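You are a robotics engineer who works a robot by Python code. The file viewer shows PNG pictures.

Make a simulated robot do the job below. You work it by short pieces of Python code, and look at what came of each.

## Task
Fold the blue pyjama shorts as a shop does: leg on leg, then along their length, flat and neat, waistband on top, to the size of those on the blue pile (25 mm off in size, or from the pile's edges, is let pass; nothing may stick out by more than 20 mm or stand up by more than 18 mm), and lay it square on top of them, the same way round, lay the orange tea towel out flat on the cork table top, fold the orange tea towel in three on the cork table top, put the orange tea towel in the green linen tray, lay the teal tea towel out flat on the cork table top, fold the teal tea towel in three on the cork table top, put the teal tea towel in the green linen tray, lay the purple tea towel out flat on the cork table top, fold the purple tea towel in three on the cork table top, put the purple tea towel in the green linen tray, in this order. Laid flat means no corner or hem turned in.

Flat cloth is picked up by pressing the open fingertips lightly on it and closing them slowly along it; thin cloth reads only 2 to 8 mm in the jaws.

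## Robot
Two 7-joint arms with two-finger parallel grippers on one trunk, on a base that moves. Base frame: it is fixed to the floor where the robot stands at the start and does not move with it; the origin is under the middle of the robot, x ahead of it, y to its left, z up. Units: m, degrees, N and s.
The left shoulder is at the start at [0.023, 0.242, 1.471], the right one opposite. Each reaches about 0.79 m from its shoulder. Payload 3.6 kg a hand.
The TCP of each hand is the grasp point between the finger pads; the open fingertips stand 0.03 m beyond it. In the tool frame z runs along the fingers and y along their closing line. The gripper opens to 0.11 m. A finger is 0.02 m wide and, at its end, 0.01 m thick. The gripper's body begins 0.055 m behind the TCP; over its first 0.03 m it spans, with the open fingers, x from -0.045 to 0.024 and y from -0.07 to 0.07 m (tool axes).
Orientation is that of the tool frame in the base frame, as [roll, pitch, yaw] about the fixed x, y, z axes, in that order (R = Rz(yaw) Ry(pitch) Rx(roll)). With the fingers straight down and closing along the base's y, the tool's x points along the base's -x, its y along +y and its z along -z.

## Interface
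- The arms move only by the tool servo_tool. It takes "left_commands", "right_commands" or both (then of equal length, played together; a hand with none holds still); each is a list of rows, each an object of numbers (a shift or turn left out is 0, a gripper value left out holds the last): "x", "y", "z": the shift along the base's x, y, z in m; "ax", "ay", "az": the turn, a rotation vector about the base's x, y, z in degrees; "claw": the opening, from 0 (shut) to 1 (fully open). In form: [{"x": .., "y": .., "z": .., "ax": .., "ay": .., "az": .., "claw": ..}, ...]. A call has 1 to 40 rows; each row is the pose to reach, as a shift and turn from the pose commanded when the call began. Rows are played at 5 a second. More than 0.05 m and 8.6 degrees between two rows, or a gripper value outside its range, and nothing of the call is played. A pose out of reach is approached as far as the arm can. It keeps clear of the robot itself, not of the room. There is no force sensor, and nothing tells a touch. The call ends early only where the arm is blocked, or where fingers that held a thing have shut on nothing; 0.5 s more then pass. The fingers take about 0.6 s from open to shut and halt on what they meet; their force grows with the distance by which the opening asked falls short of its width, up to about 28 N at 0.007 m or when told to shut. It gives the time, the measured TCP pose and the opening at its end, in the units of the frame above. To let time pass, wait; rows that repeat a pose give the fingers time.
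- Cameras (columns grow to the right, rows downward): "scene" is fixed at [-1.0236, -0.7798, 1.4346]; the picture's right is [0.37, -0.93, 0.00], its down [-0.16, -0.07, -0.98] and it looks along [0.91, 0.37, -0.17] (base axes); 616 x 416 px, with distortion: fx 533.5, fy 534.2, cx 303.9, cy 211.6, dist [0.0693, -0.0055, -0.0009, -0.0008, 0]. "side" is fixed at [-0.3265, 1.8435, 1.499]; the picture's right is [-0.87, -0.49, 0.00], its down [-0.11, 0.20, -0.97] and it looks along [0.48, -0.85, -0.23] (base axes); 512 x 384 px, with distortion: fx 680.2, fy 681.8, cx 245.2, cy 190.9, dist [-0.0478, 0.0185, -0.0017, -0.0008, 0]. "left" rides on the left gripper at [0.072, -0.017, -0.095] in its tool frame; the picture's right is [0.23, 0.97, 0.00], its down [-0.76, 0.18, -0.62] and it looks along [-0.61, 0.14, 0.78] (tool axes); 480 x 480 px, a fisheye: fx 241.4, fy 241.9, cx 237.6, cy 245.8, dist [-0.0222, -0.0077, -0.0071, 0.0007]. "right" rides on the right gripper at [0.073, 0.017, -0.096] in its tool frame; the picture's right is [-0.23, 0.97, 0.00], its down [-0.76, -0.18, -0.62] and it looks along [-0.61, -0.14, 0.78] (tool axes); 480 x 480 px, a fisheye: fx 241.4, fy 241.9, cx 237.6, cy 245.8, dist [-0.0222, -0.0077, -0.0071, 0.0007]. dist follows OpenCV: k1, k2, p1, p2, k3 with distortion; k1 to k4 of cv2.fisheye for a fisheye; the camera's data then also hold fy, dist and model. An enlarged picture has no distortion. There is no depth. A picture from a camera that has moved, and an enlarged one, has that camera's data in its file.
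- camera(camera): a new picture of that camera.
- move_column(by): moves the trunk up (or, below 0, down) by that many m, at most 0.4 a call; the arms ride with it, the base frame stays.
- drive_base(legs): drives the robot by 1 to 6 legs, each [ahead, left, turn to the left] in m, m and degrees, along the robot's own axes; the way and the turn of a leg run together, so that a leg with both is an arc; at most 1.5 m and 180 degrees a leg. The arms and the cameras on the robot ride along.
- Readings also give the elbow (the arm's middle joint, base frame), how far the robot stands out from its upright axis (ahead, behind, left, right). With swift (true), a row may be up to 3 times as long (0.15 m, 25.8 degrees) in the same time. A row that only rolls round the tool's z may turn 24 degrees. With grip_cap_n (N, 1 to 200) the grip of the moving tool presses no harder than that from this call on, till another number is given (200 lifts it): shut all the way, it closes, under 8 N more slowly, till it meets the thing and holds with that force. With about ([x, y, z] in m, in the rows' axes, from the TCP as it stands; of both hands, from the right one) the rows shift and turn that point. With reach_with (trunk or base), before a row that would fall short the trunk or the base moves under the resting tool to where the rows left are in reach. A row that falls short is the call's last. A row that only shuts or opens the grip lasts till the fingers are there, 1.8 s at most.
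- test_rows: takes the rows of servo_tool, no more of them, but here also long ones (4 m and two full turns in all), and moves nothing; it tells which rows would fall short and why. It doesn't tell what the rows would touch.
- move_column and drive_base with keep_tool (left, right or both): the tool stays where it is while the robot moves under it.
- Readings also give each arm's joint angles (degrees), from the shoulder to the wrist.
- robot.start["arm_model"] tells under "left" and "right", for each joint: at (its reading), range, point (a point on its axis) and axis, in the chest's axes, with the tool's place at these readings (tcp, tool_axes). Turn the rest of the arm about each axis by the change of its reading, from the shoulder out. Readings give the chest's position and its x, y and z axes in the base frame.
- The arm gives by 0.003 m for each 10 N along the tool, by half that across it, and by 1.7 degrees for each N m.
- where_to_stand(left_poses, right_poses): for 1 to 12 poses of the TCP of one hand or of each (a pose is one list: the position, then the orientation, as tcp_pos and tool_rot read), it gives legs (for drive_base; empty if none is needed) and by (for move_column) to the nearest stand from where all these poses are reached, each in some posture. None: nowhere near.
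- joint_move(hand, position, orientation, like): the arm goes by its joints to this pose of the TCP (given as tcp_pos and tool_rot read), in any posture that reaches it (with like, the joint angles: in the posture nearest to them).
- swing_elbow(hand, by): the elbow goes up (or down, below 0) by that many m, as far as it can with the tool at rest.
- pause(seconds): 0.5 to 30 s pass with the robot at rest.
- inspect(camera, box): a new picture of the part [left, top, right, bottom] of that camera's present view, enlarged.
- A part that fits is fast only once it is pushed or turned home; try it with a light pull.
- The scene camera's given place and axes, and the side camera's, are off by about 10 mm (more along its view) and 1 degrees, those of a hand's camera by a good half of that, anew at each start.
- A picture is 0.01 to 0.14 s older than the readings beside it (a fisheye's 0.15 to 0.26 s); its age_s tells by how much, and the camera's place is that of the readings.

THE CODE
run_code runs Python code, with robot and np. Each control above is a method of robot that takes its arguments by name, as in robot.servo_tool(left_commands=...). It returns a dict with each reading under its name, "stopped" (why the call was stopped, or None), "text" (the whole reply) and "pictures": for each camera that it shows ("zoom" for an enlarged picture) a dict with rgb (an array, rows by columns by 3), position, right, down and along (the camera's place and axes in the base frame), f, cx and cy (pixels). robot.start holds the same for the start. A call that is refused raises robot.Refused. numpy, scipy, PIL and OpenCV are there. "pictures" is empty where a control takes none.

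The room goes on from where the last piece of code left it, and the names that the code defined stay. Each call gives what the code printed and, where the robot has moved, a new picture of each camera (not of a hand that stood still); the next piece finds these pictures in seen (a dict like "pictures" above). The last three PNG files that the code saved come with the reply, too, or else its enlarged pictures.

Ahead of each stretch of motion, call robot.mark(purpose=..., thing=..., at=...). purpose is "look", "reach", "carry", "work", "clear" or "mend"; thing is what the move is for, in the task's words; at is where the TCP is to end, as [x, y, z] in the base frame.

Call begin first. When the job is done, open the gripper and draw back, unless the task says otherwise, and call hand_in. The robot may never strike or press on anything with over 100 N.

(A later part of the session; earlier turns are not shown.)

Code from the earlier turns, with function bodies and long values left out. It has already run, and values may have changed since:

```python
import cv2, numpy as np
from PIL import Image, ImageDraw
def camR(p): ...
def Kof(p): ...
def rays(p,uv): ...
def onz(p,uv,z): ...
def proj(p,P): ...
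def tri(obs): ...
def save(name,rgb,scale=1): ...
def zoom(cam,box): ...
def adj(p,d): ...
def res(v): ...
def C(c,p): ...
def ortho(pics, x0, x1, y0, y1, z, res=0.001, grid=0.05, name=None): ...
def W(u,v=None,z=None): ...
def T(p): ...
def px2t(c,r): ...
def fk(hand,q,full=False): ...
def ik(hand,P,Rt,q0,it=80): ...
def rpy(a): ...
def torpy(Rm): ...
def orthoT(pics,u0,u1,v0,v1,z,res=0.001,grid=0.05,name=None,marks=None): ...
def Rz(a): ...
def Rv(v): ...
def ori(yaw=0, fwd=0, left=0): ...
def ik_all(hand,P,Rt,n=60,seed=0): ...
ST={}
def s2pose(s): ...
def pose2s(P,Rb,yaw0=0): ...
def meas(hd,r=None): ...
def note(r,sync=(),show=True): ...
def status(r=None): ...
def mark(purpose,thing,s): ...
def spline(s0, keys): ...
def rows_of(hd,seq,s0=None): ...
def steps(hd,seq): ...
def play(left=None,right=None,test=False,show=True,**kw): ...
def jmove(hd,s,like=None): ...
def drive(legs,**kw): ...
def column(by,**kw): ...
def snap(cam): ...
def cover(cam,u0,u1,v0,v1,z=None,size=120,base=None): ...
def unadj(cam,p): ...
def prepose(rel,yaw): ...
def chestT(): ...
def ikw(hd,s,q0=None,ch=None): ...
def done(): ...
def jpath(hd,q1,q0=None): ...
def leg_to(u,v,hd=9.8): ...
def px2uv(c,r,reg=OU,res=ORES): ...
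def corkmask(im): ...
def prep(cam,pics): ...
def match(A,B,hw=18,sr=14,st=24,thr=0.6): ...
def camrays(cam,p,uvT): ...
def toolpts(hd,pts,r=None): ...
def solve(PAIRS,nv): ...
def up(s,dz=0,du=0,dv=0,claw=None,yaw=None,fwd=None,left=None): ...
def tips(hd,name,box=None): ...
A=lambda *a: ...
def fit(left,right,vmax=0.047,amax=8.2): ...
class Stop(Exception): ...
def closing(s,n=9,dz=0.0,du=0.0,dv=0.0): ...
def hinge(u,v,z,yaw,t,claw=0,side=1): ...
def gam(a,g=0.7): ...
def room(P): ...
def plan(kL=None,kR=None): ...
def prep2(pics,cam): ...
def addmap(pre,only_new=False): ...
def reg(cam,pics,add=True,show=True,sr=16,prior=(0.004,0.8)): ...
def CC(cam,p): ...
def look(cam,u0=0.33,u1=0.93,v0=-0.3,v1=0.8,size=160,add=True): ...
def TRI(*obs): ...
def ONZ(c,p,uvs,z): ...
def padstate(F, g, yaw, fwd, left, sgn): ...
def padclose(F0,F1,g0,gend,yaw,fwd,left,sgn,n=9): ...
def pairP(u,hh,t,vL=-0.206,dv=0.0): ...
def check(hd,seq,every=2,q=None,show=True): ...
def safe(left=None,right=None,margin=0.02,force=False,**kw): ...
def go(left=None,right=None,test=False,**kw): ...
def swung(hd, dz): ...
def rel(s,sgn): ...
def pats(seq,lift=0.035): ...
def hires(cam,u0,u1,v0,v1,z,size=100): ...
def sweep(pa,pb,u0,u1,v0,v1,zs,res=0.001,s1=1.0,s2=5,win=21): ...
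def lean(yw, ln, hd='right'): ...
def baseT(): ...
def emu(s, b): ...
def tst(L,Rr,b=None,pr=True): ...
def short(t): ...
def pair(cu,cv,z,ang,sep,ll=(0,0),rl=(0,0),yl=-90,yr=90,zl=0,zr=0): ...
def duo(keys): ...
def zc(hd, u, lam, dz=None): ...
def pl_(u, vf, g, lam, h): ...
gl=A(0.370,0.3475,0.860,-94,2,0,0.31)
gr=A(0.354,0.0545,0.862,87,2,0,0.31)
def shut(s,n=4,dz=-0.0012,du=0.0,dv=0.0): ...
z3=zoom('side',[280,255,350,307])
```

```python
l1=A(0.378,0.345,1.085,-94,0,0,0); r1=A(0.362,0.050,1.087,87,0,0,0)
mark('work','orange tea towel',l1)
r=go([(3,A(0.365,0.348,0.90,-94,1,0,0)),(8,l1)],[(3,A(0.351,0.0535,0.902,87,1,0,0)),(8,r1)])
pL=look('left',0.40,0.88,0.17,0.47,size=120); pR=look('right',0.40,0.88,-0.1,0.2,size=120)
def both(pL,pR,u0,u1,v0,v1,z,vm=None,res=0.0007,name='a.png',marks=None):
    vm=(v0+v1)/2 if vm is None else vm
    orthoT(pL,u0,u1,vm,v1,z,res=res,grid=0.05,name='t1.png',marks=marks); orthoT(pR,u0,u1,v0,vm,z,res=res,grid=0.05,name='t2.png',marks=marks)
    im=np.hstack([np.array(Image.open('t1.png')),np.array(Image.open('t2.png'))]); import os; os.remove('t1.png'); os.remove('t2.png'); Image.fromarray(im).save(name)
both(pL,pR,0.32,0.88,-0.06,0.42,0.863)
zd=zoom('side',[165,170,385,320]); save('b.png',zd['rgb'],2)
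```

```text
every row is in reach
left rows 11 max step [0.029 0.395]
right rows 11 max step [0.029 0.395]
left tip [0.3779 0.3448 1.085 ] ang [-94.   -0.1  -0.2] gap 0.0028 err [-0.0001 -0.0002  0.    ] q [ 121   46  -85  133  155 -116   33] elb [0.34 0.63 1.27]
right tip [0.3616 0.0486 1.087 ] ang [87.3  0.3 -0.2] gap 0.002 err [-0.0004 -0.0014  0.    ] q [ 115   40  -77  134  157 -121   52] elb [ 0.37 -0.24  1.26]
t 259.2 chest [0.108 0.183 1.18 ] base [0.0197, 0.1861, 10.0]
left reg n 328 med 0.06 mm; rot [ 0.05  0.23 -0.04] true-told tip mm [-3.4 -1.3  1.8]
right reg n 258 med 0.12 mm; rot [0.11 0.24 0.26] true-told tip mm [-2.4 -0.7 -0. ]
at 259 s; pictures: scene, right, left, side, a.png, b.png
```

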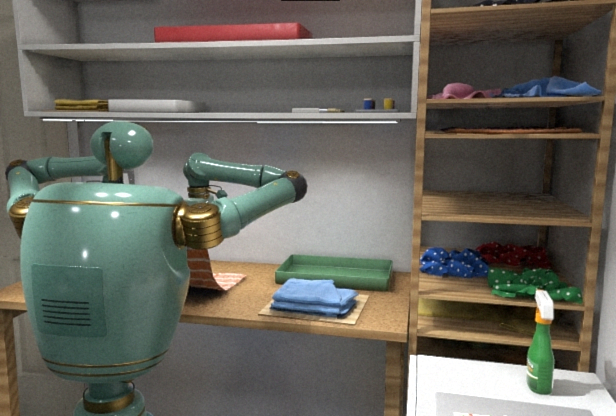

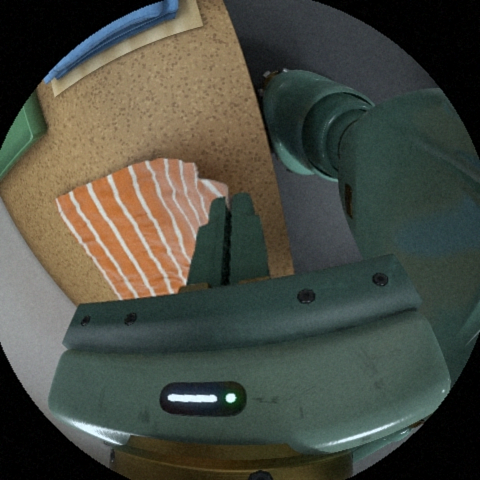

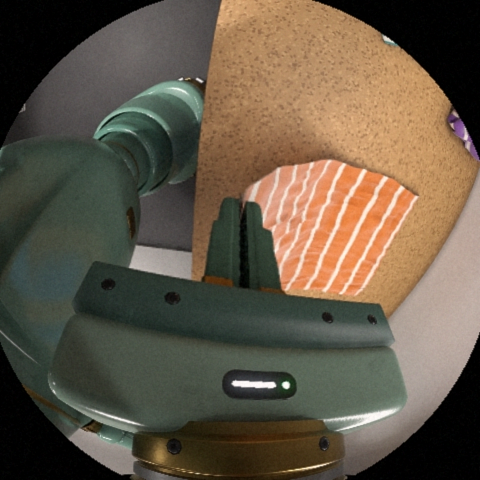

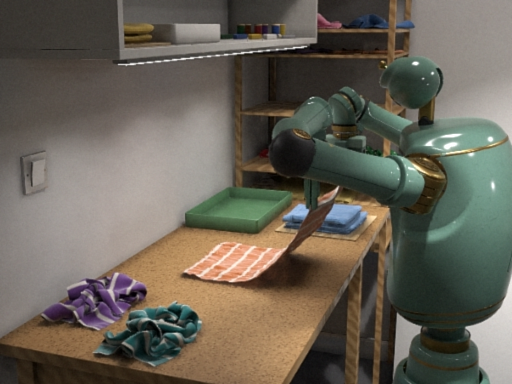

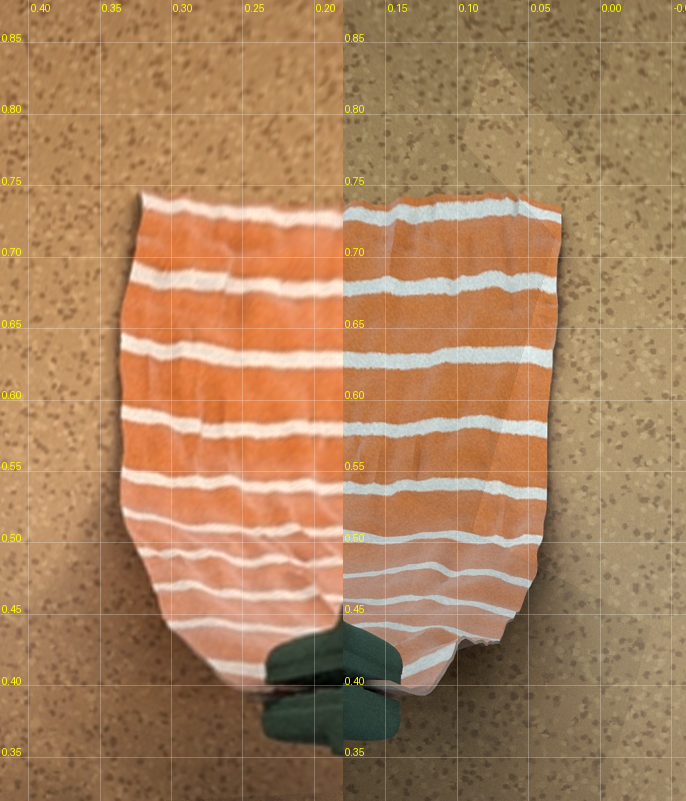

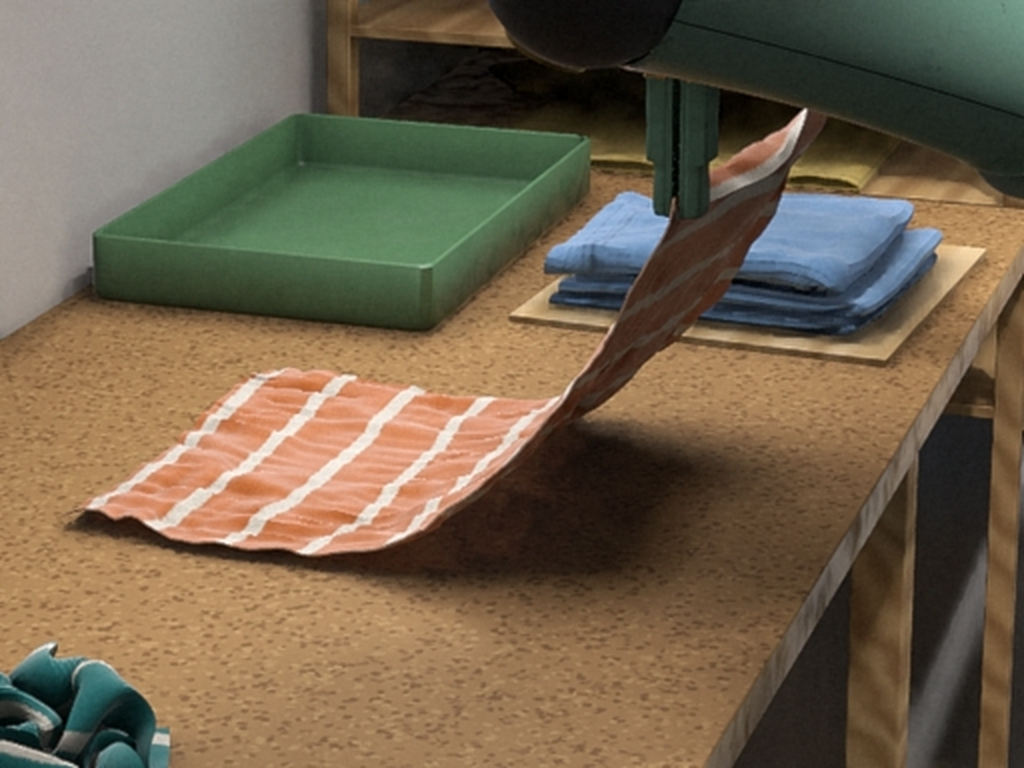

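```python
def two(u,z,fw,vl,vr,skew=0.005,yl=-93,yr=88,claw=0,dzr=0.003):
    return A(u+skew,vl,z,yl,fw,0,claw),A(u-skew,vr,z+dzr,yr,fw,0,claw)
K=[(5,two(0.405,1.015,-3,0.343,0.048,0.007)),(4,two(0.47,0.972,-14,0.339,0.044,0.006)),(4,two(0.52,0.92,-27,0.336,0.042)),(4,two(0.538,0.880,-35,0.335,0.041))]
mark('work','orange tea towel',K[-1][1][0])
r=go(*duo(K))
zd=zoom('side',[170,225,320,315]); save('a.png',zd['rgb'],2)
pL=look('left',0.34,0.80,0.2,0.47,size=120); pR=look('right',0.34,0.80,-0.1,0.17,size=120)
both(pL,pR,0.36,0.78,-0.02,0.39,0.865,name='b.png',res=0.0005)
```

```text
left ik err 0.0002 {'body-table': (0.049, 16)}
every row is in reach
left rows 17 max step [0.022 3.509]
right rows 17 max step [0.023 3.509]
left tip [0.5431 0.3353 0.8802] ang [-93. -35.   0.] gap 0.0028 err [0.0001 0.0003 0.0002] q [  90   16  -97   54  159 -133   -6] elb [0.43 0.49 1.12]
right tip [0.5327 0.0402 0.8824] ang [ 88.1 -35.   -0.2] gap 0.0018 err [-0.0003 -0.0008 -0.0006] q [  85   18  -87   59  156 -139    9] elb [ 0.43 -0.13  1.11]
t 263.6 chest [0.108 0.183 1.181] base [0.0197, 0.1861, 10.0]
left reg n 98 med 0.06 mm; rot [-0.34  0.21  0.09] true-told tip mm [-1.8 -2.3  1.8]
right reg n 83 med 0.1 mm; rot [-0.03  0.17  0.24] true-told tip mm [-2.5  0.8 -1.8]
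at 264 s; pictures: scene, right, left, side, a.png, b.png
```

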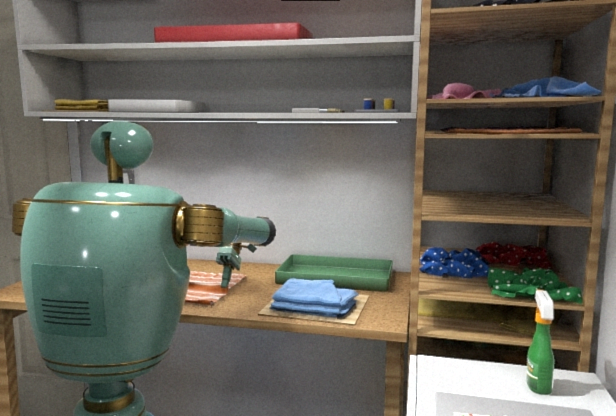

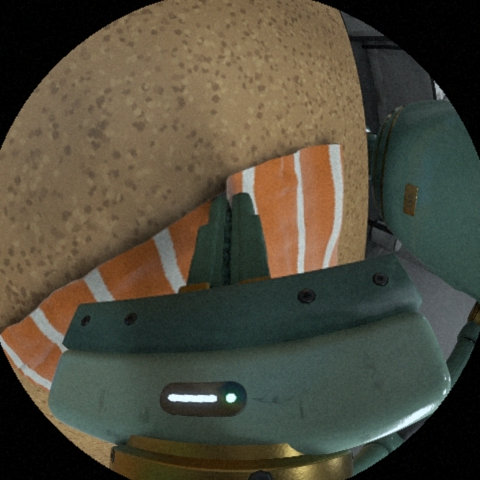

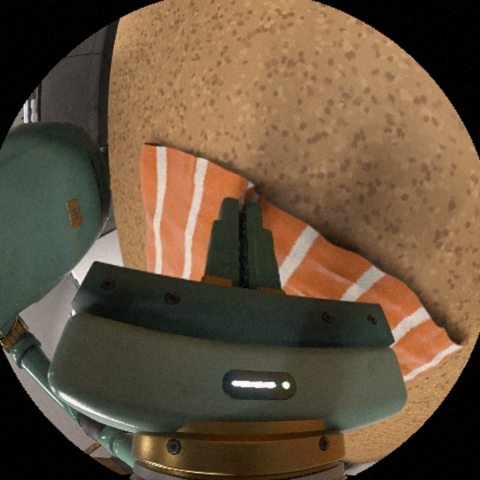

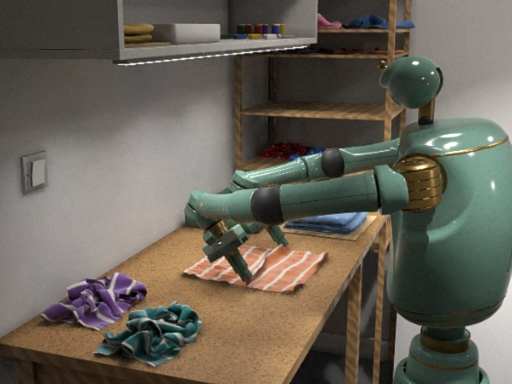

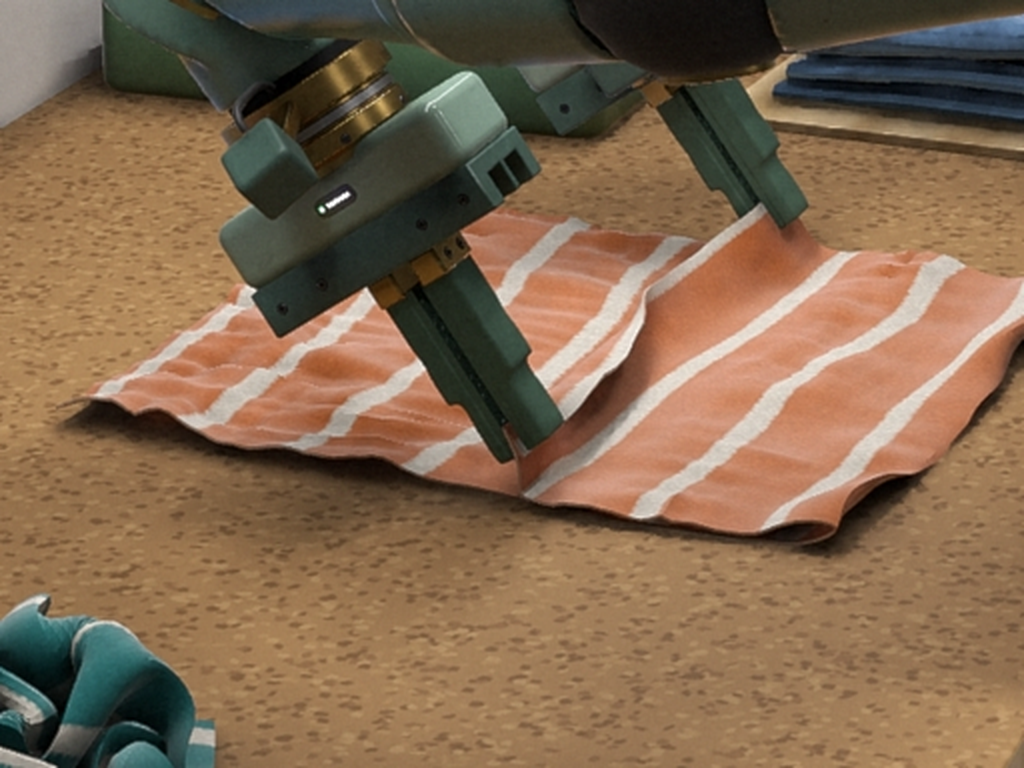

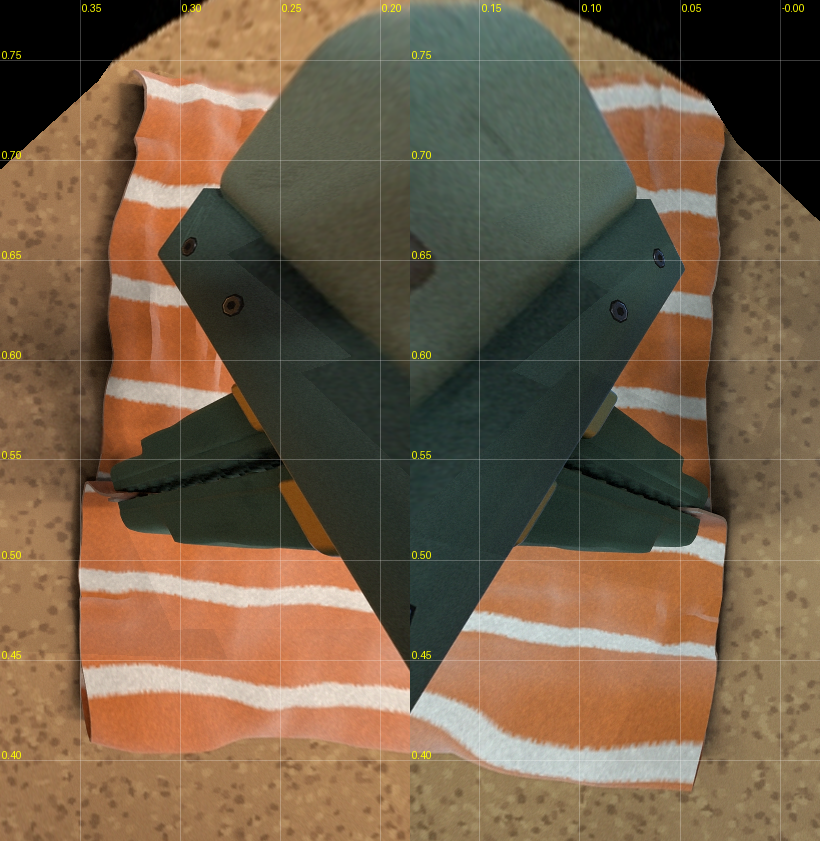

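```python
K=[(4,(A(0.475,0.335,0.95,-93,-24,0,0),A(0.487,0.041,0.945,88,-24,0,0))),
   (3,(A(0.503,0.334,0.915,-93,-31,0,0),A(0.517,0.041,0.912,88,-31,0,0))),
   (3,(A(0.527,0.334,0.876,-93,-38,0,0),A(0.538,0.041,0.879,88,-38,0,0)))]
mark('work','orange tea towel',K[-1][1][0])
r=go(*duo(K))
pL=hires('left',0.36,0.78,0.2,0.39,0.865,size=120); pR=hires('right',0.36,0.78,-0.02,0.17,0.865,size=120)
both(pL,pR,0.36,0.78,-0.02,0.39,0.865,name='b.png',res=0.0005)
```

```text
left ik err 0.0002 {'body-table': (0.039, 9)}
right ik err 0.0 {'body-table': (0.042, 9)}
every row is in reach
left rows 10 max step [0.034 3.605]
right rows 10 max step [0.027 3.605]
left tip [0.527  0.334  0.8763] ang [-93.1 -38.   -0. ] gap 0.0028 err [0.     0.     0.0003] q [  89   17  -99   56  162 -133   -4] elb [0.43 0.49 1.12]
right tip [0.5381 0.04   0.8781] ang [ 87.9 -38.2   0.1] gap 0.0018 err [ 0.0001 -0.001  -0.0009] q [  85   14  -89   50  161 -143    7] elb [ 0.43 -0.11  1.11]
t 266.2 chest [0.108 0.183 1.181] base [0.0197, 0.186, 10.0]
at 266 s; pictures: scene, right, left, side, b.png
```

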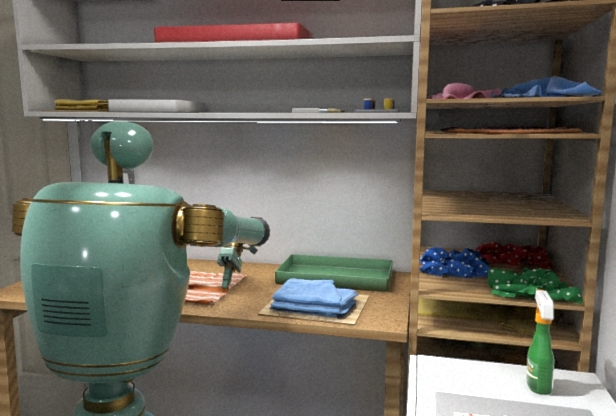

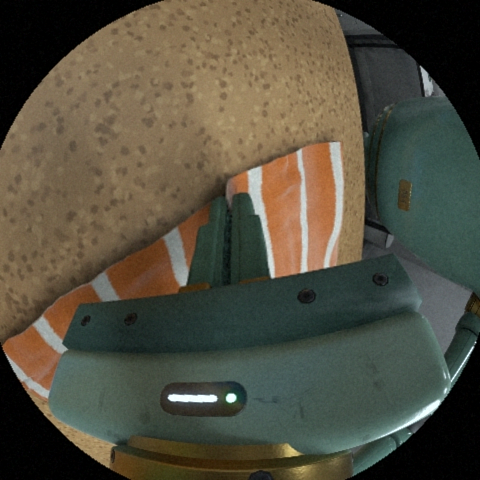

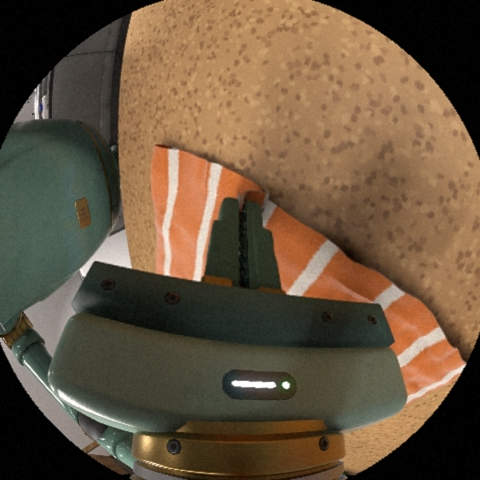

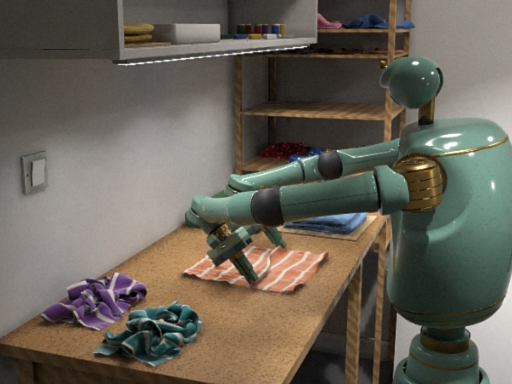

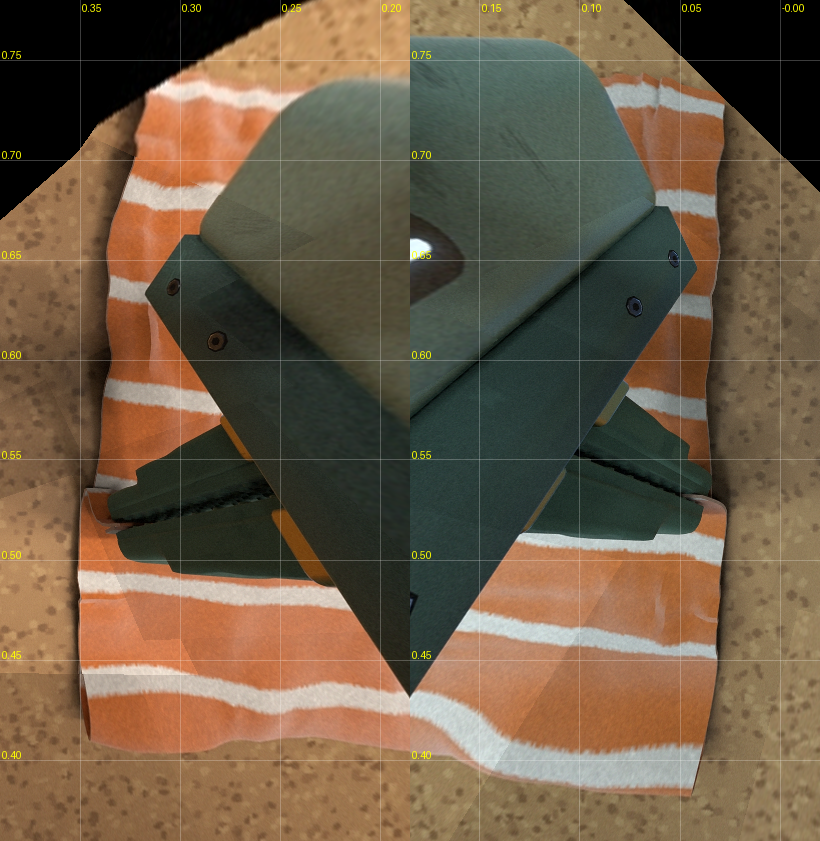

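```python
K=[(4,(A(0.556,0.334,0.875,-93,-38,0,0),A(0.543,0.041,0.878,88,-38,0,0))),
   (3,(A(0.562,0.334,0.884,-93,-34,0,0.25),A(0.549,0.041,0.887,88,-34,0,0.25))),
   (5,(A(0.61,0.332,0.915,-93,-12,0,0.31),A(0.597,0.041,0.918,88,-12,0,0.31)))]
mark('clear','orange tea towel',K[-1][1][0])
r=go(*duo(K))
pL=hires('left',0.36,0.78,0.2,0.39,0.865,size=120); pR=hires('right',0.36,0.78,-0.02,0.17,0.865,size=120)
both(pL,pR,0.36,0.78,-0.02,0.39,0.865,name='b.png',res=0.0005)
zd=zoom('side',[170,225,320,315]); save('a.png',zd['rgb'],2)
```

```text
left ik err 0.0002 {'body-table': (0.038, 2)}
right ik err 0.0001 {'body-table': (0.041, 2)}
every row is in reach
left rows 12 max step [0.013 5.587]
right rows 12 max step [0.013 5.587]
left tip [0.6092 0.3329 0.9146] ang [-93.2 -12.3  -0.2] gap 0.0346 err [-0.0008  0.0009 -0.0004] q [  94   21  -90   65  134 -117  -10] elb [0.43 0.51 1.15]
right tip [0.5974 0.0402 0.918 ] ang [ 88.  -11.9   0.1] gap 0.034 err [ 0.0004 -0.0008  0.    ] q [  86   22  -76   70  131 -129    6] elb [ 0.42 -0.15  1.12]
t 269.9 chest [0.109 0.183 1.18 ] base [0.0197, 0.1861, 10.0]
at 270 s; pictures: scene, right, left, side, b.png, a.png
```

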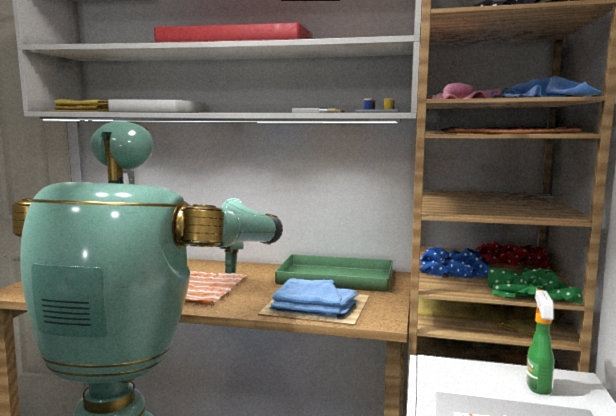

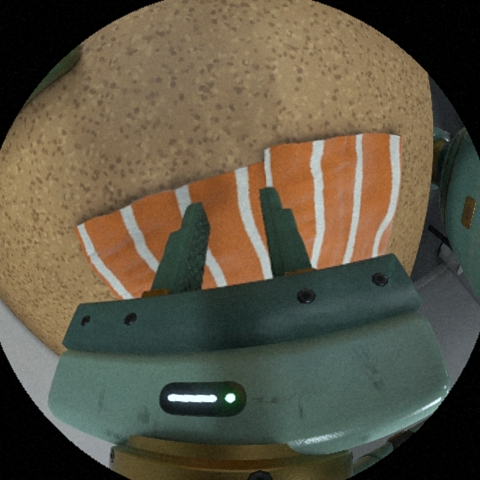

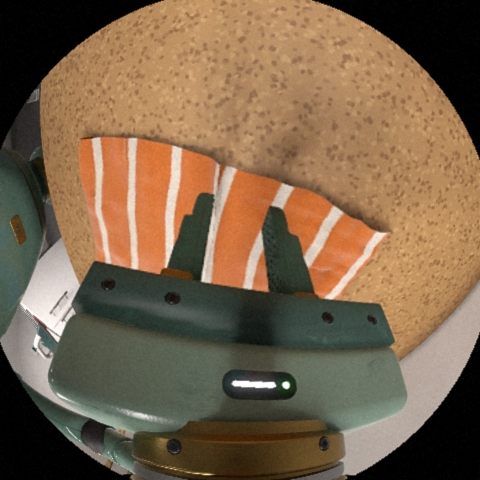

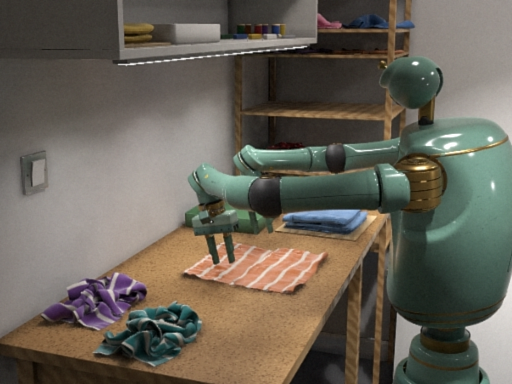

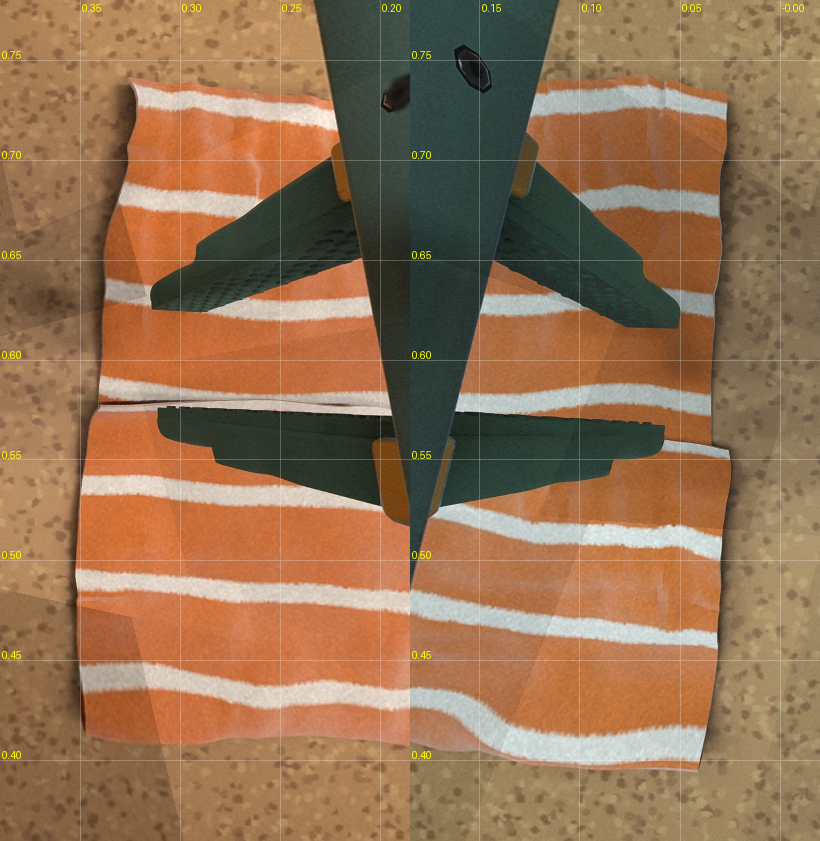

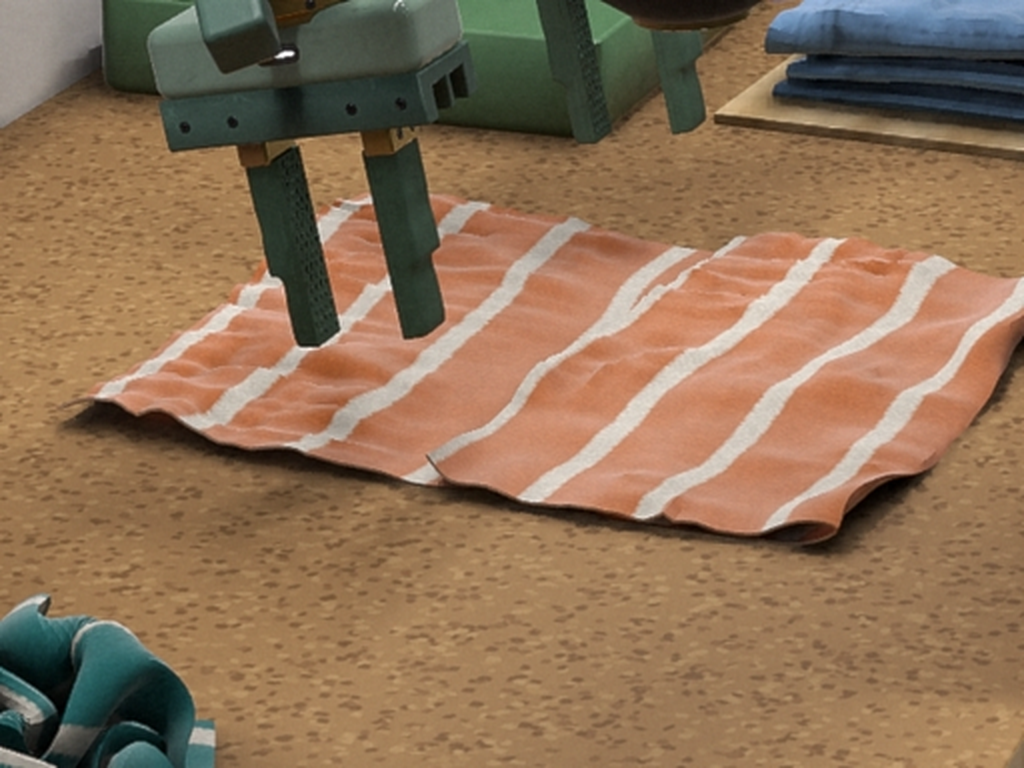

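```python
hl=A(0.715,0.312,0.915,-94,0,0,0.31); hr=A(0.705,0.043,0.918,84,0,0,0.31)
mark('reach','orange tea towel',hl)
b=baseT(); r=drive([leg_to(b[0]+0.036,b[1]-0.003,hd=9.8)])
r=go([(5,hl)],[(5,hr)])
pL=look('left',0.6,0.85,0.2,0.47,size=110); pR=look('right',0.6,0.85,-0.1,0.17,size=110)
orthoT(pL,0.66,0.78,0.25,0.37,0.863,res=0.0002,grid=0.02,name='a.png'); orthoT(pR,0.66,0.78,-0.01,0.11,0.863,res=0.0002,grid=0.02,name='b.png')
z3=zoom('side',[175,245,235,290]); save('c.png',z3['rgb'],2)
```

```text
left tip [0.6459 0.3265 0.9135] ang [-93.5 -11.9   0. ] gap 0.0346 err [0. 0. 0.] q [  94   21  -90   65  134 -116  -10] elb [0.46 0.51 1.15]
right tip [0.6321 0.0339 0.9177] ang [ 87.7 -11.9   0.2] gap 0.034 err [0. 0. 0.] q [  86   22  -76   70  131 -129    6] elb [ 0.46 -0.15  1.12]
t 271.4 chest [0.144 0.18  1.18 ] base [0.0545, 0.194, 9.7]
every row is in reach
left rows 5 max step [0.017 3.074]
right rows 5 max step [0.017 3.209]
left tip [0.7148 0.3115 0.915 ] ang [-94.    0.1  -0.1] gap 0.0346 err [-0.0002 -0.0005  0.    ] q [  93   14  -86   53  118 -107  -21] elb [0.47 0.47 1.15]
right tip [0.7044 0.043  0.9178] ang [84.3  0.1 -0.1] gap 0.034 err [-0.0006 -0.     -0.0002] q [  86   15  -71   58  111 -118   -5] elb [ 0.46 -0.12  1.12]
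t 273.0 chest [0.144 0.18  1.18 ] base [0.0545, 0.194, 9.7]
left reg n 174 med 0.06 mm; rot [-0.36  0.57 -0.01] true-told tip mm [-3. -2.  3.]
right reg n 115 med 0.08 mm; rot [0.3  0.26 0.3 ] true-told tip mm [-3.2  2.  -3.1]
at 273 s; pictures: scene, right, left, side, a.png, b.png, c.png
```

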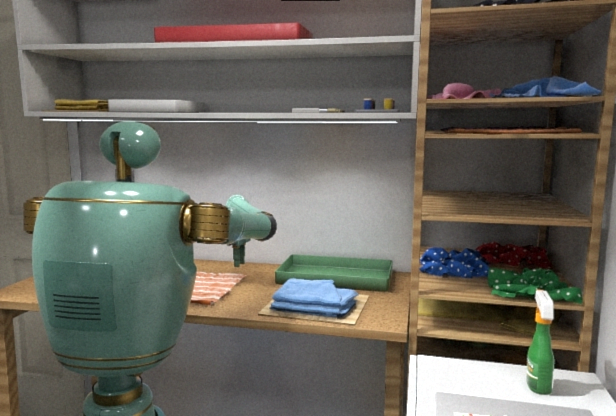

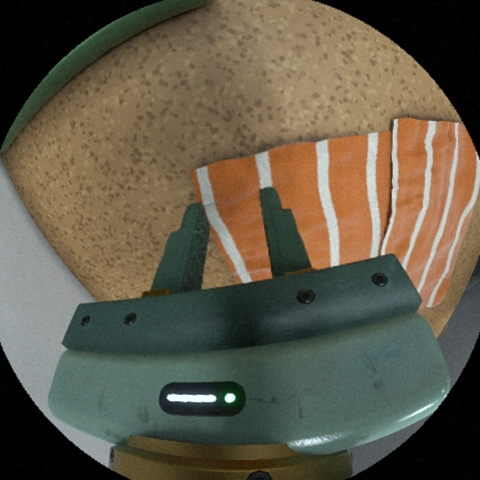

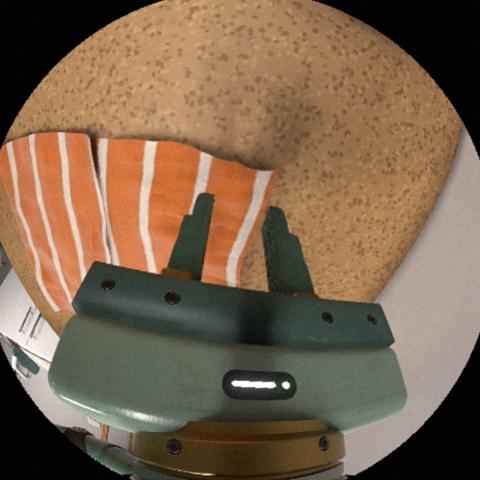

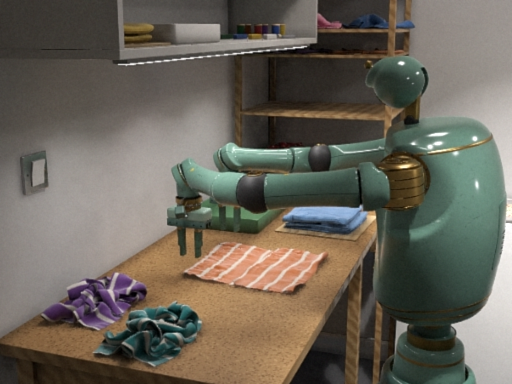

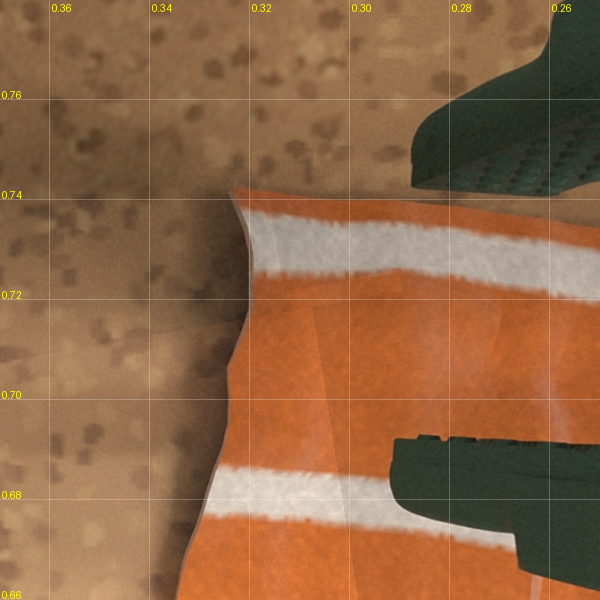

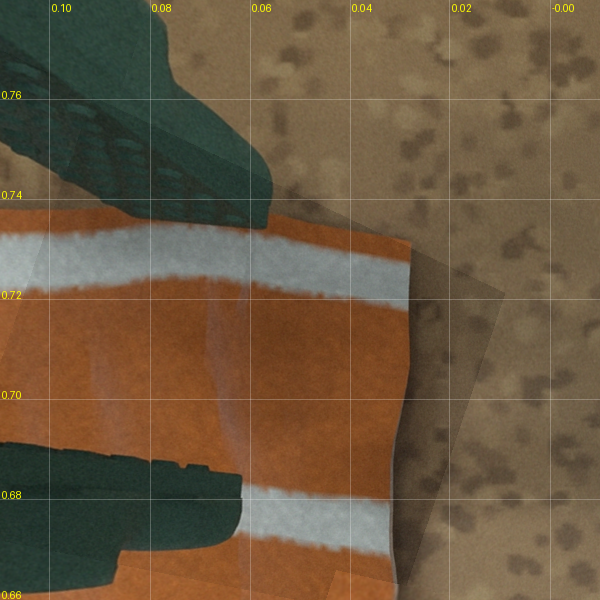

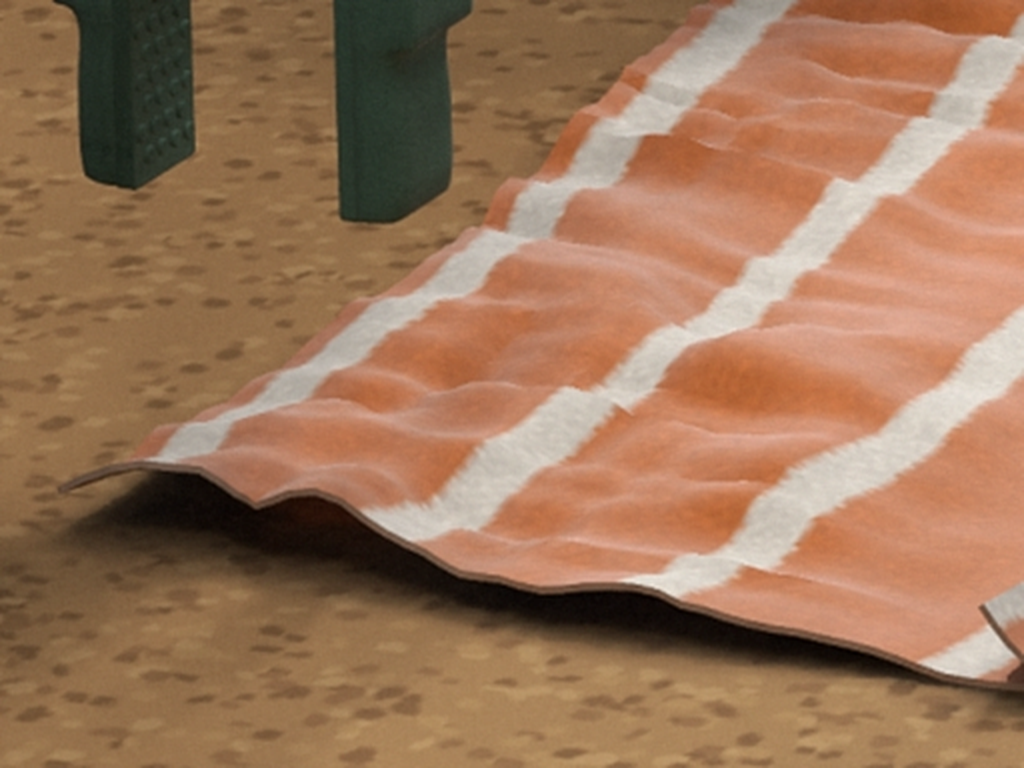

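```python
gl=A(0.732,0.311,0.8588,-94,-2,0,0.31); gr=A(0.726,0.044,0.865,81,-2,0,0.31)
mark('reach','orange tea towel',gl)
r=go([(4,up(gl,0.018)),(3,gl)],[(4,up(gr,0.018)),(3,gr)])
def tips2(name='a.png'):
    tips('left','t1.png'); tips('right','t2.png'); im=np.hstack([np.array(Image.open('t1.png').resize((600,600))),np.array(Image.open('t2.png').resize((600,600)))])
    import os; os.remove('t1.png'); os.remove('t2.png'); Image.fromarray(im).save(name)
tips2()
```

```text
every row is in reach
left rows 7 max step [0.012 0.663]
right rows 7 max step [0.012 1.195]
left tip [0.7318 0.3108 0.8611] ang [-94.1  -1.8   0.1] gap 0.0344 err [-0.0002 -0.0002  0.0023] q [  88    4  -84   32  113 -102  -35] elb [0.47 0.42 1.12]
right tip [0.7253 0.0445 0.8663] ang [81.1 -1.9  0.1] gap 0.0338 err [-0.0007  0.0005  0.0013] q [  84    6  -70   37  103 -110  -17] elb [ 0.47 -0.07  1.11]
t 274.9 chest [0.143 0.18  1.18 ] base [0.0545, 0.194, 9.7]
at 275 s; pictures: scene, right, left, side, a.png
```

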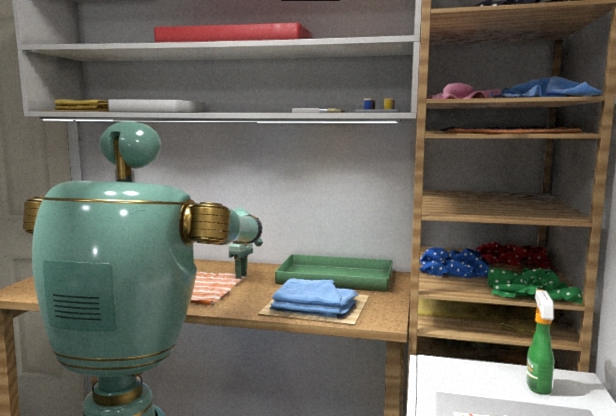

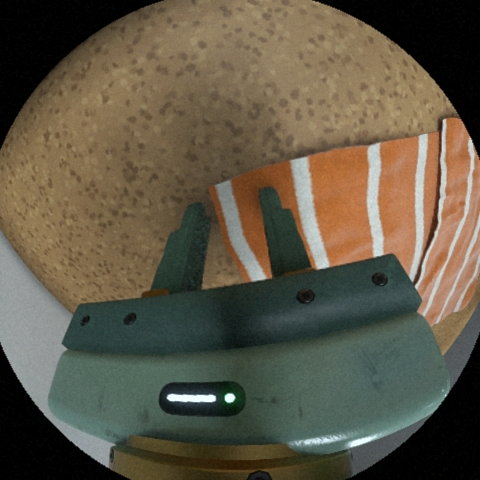

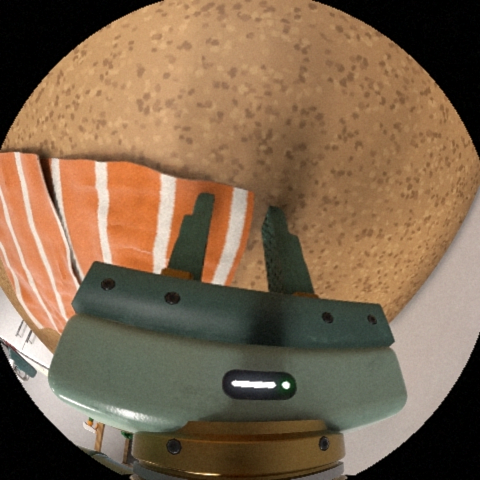

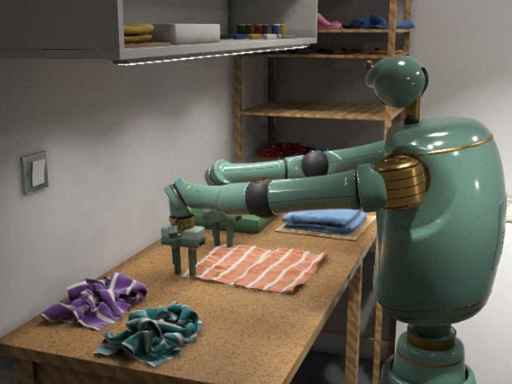

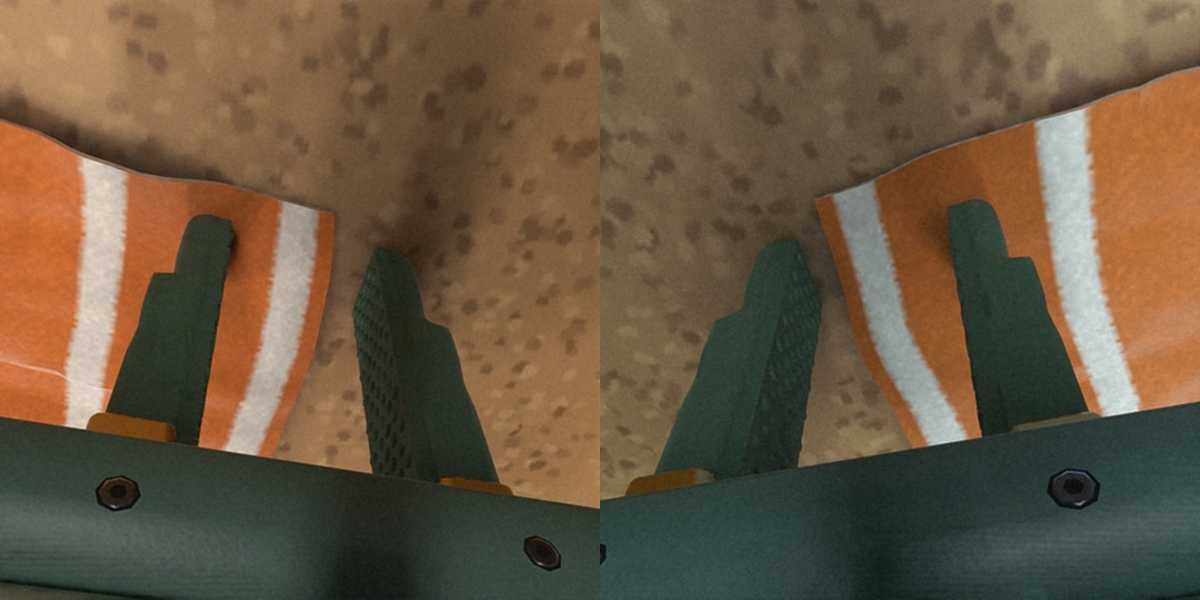

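```python
r=safe(shut(ST['left'],3,dz=-0.0003,du=-0.008),shut(ST['right'],3,dz=-0.001,du=-0.008,dv=0.001))
tips2()
z3=zoom('side',[165,245,225,290]); save('c.png',z3['rgb'],2)
```

```text
every row is in reach
left rows 5 max step [0.003 0.   ]
right rows 5 max step [0.003 0.   ]
left tip [0.7241 0.3117 0.8617] ang [-93.9  -1.9  -0.1] gap 0.002 err [0.0001 0.0007 0.0032] q [  88    8  -84   38  113 -103  -31] elb [0.47 0.43 1.12]
right tip [0.7173 0.0451 0.8665] ang [81.  -1.7  0.2] gap 0.0028 err [-0.0007  0.0001  0.0025] q [  83    9  -70   43  104 -111  -13] elb [ 0.46 -0.08  1.1 ]
t 281.1 chest [0.143 0.18  1.18 ] base [0.0545, 0.194, 9.7]
at 281 s; pictures: scene, right, left, side, a.png, c.png
```

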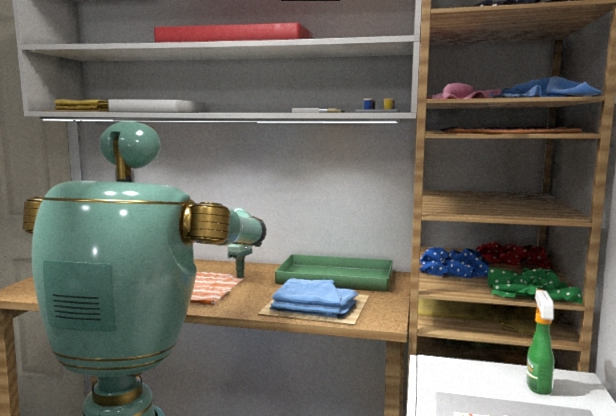

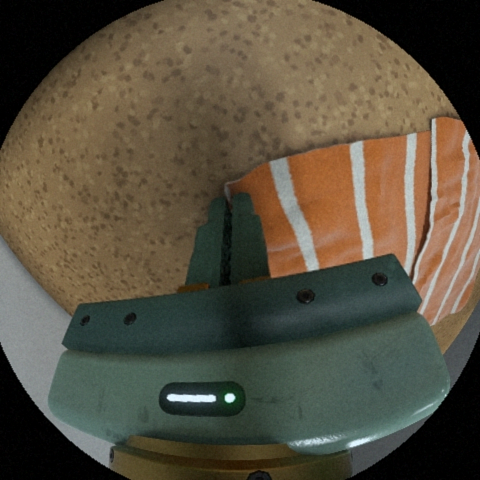

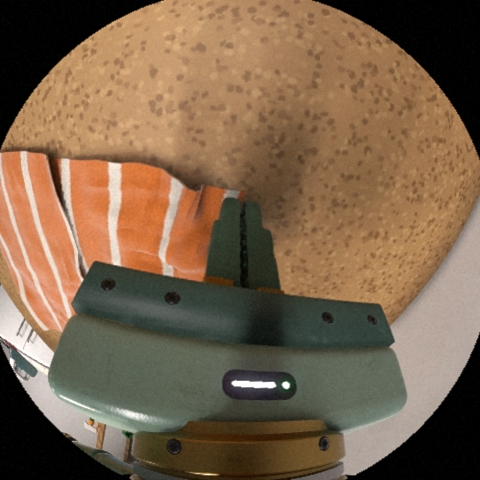

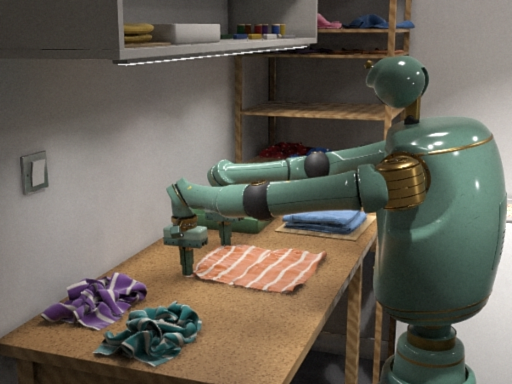

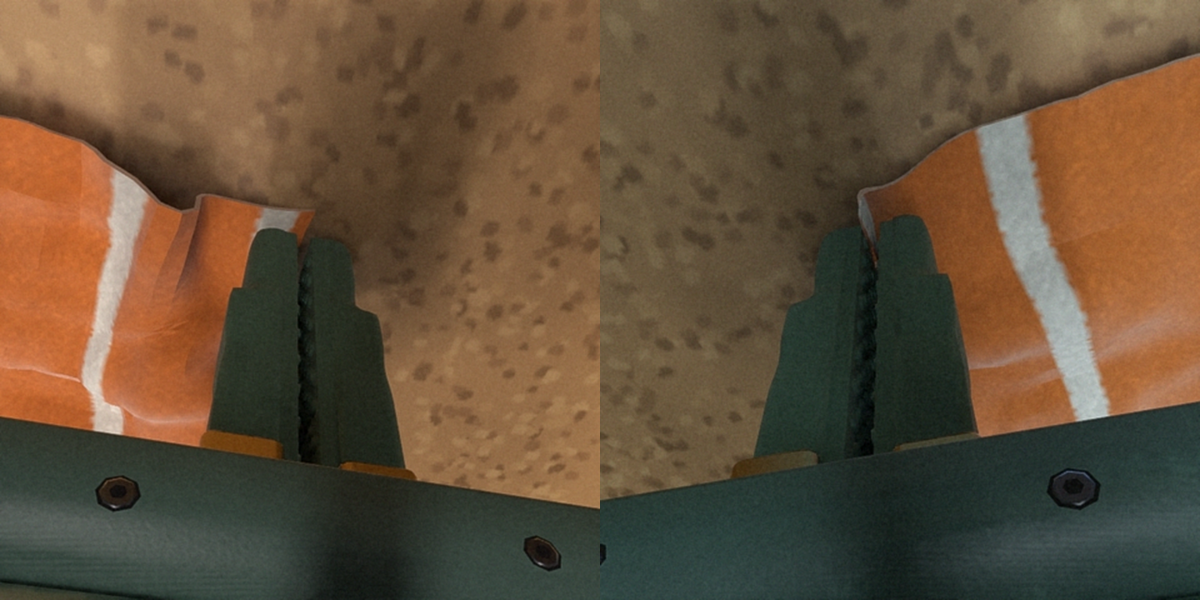

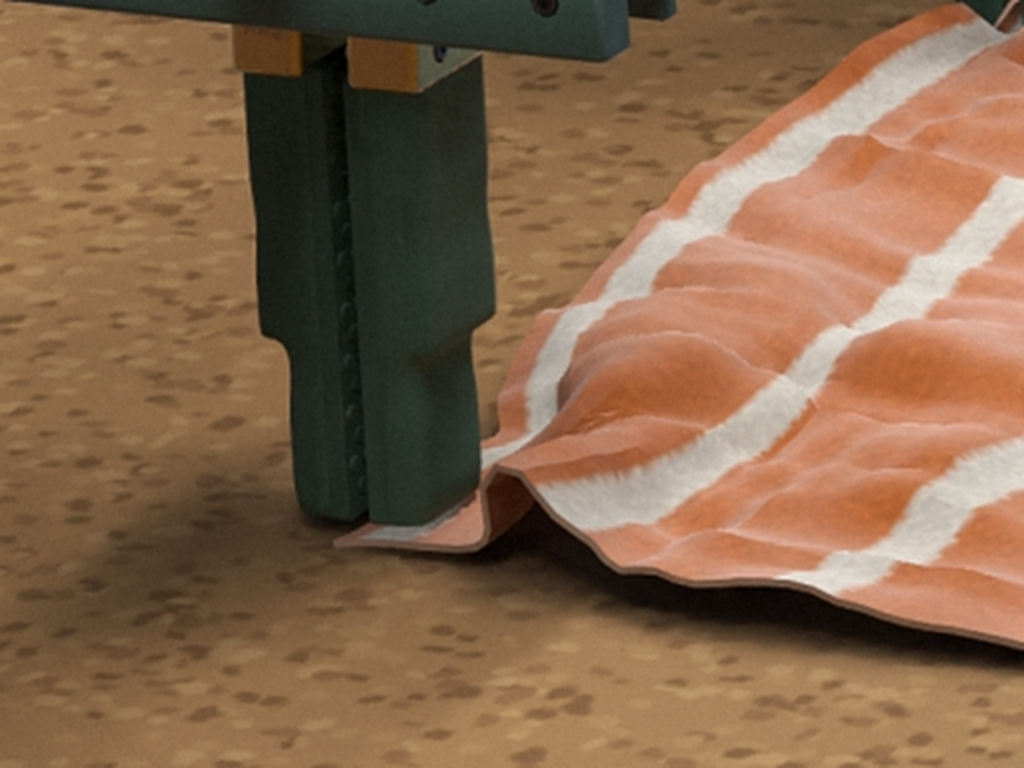

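```python
mark('mend','orange tea towel',ST['left'])
r=go([(2,up(ST['left'],0.012,-0.001)),(3,up(ST['left'],0.024,-0.004,claw=0.36,fwd=0))],None)
pL=hires('left',0.66,0.78,0.25,0.37,0.863,size=110)
orthoT(pL,0.66,0.78,0.25,0.37,0.863,res=0.0002,grid=0.02,name='a.png')
z3=zoom('side',[165,245,225,290]); save('c.png',z3['rgb'],2)
```

```text
every row is in reach
left rows 5 max step [0.006 0.892]
left tip [0.7195 0.311  0.8831] ang [-94.   -0.1  -0.2] gap 0.04 err [-0.0005 -0.      0.0006] q [  89   12  -84   48  113 -104  -25] elb [0.47 0.46 1.13]
right tip [0.7174 0.0451 0.8664] ang [81.  -1.8  0.2] gap 0.0028 err [-0.0006  0.0001  0.0024] q [  83    9  -70   43  104 -111  -13] elb [ 0.46 -0.08  1.1 ]
t 282.5 chest [0.144 0.18  1.18 ] base [0.0545, 0.194, 9.7]
at 283 s; pictures: scene, left, side, a.png, c.png
```

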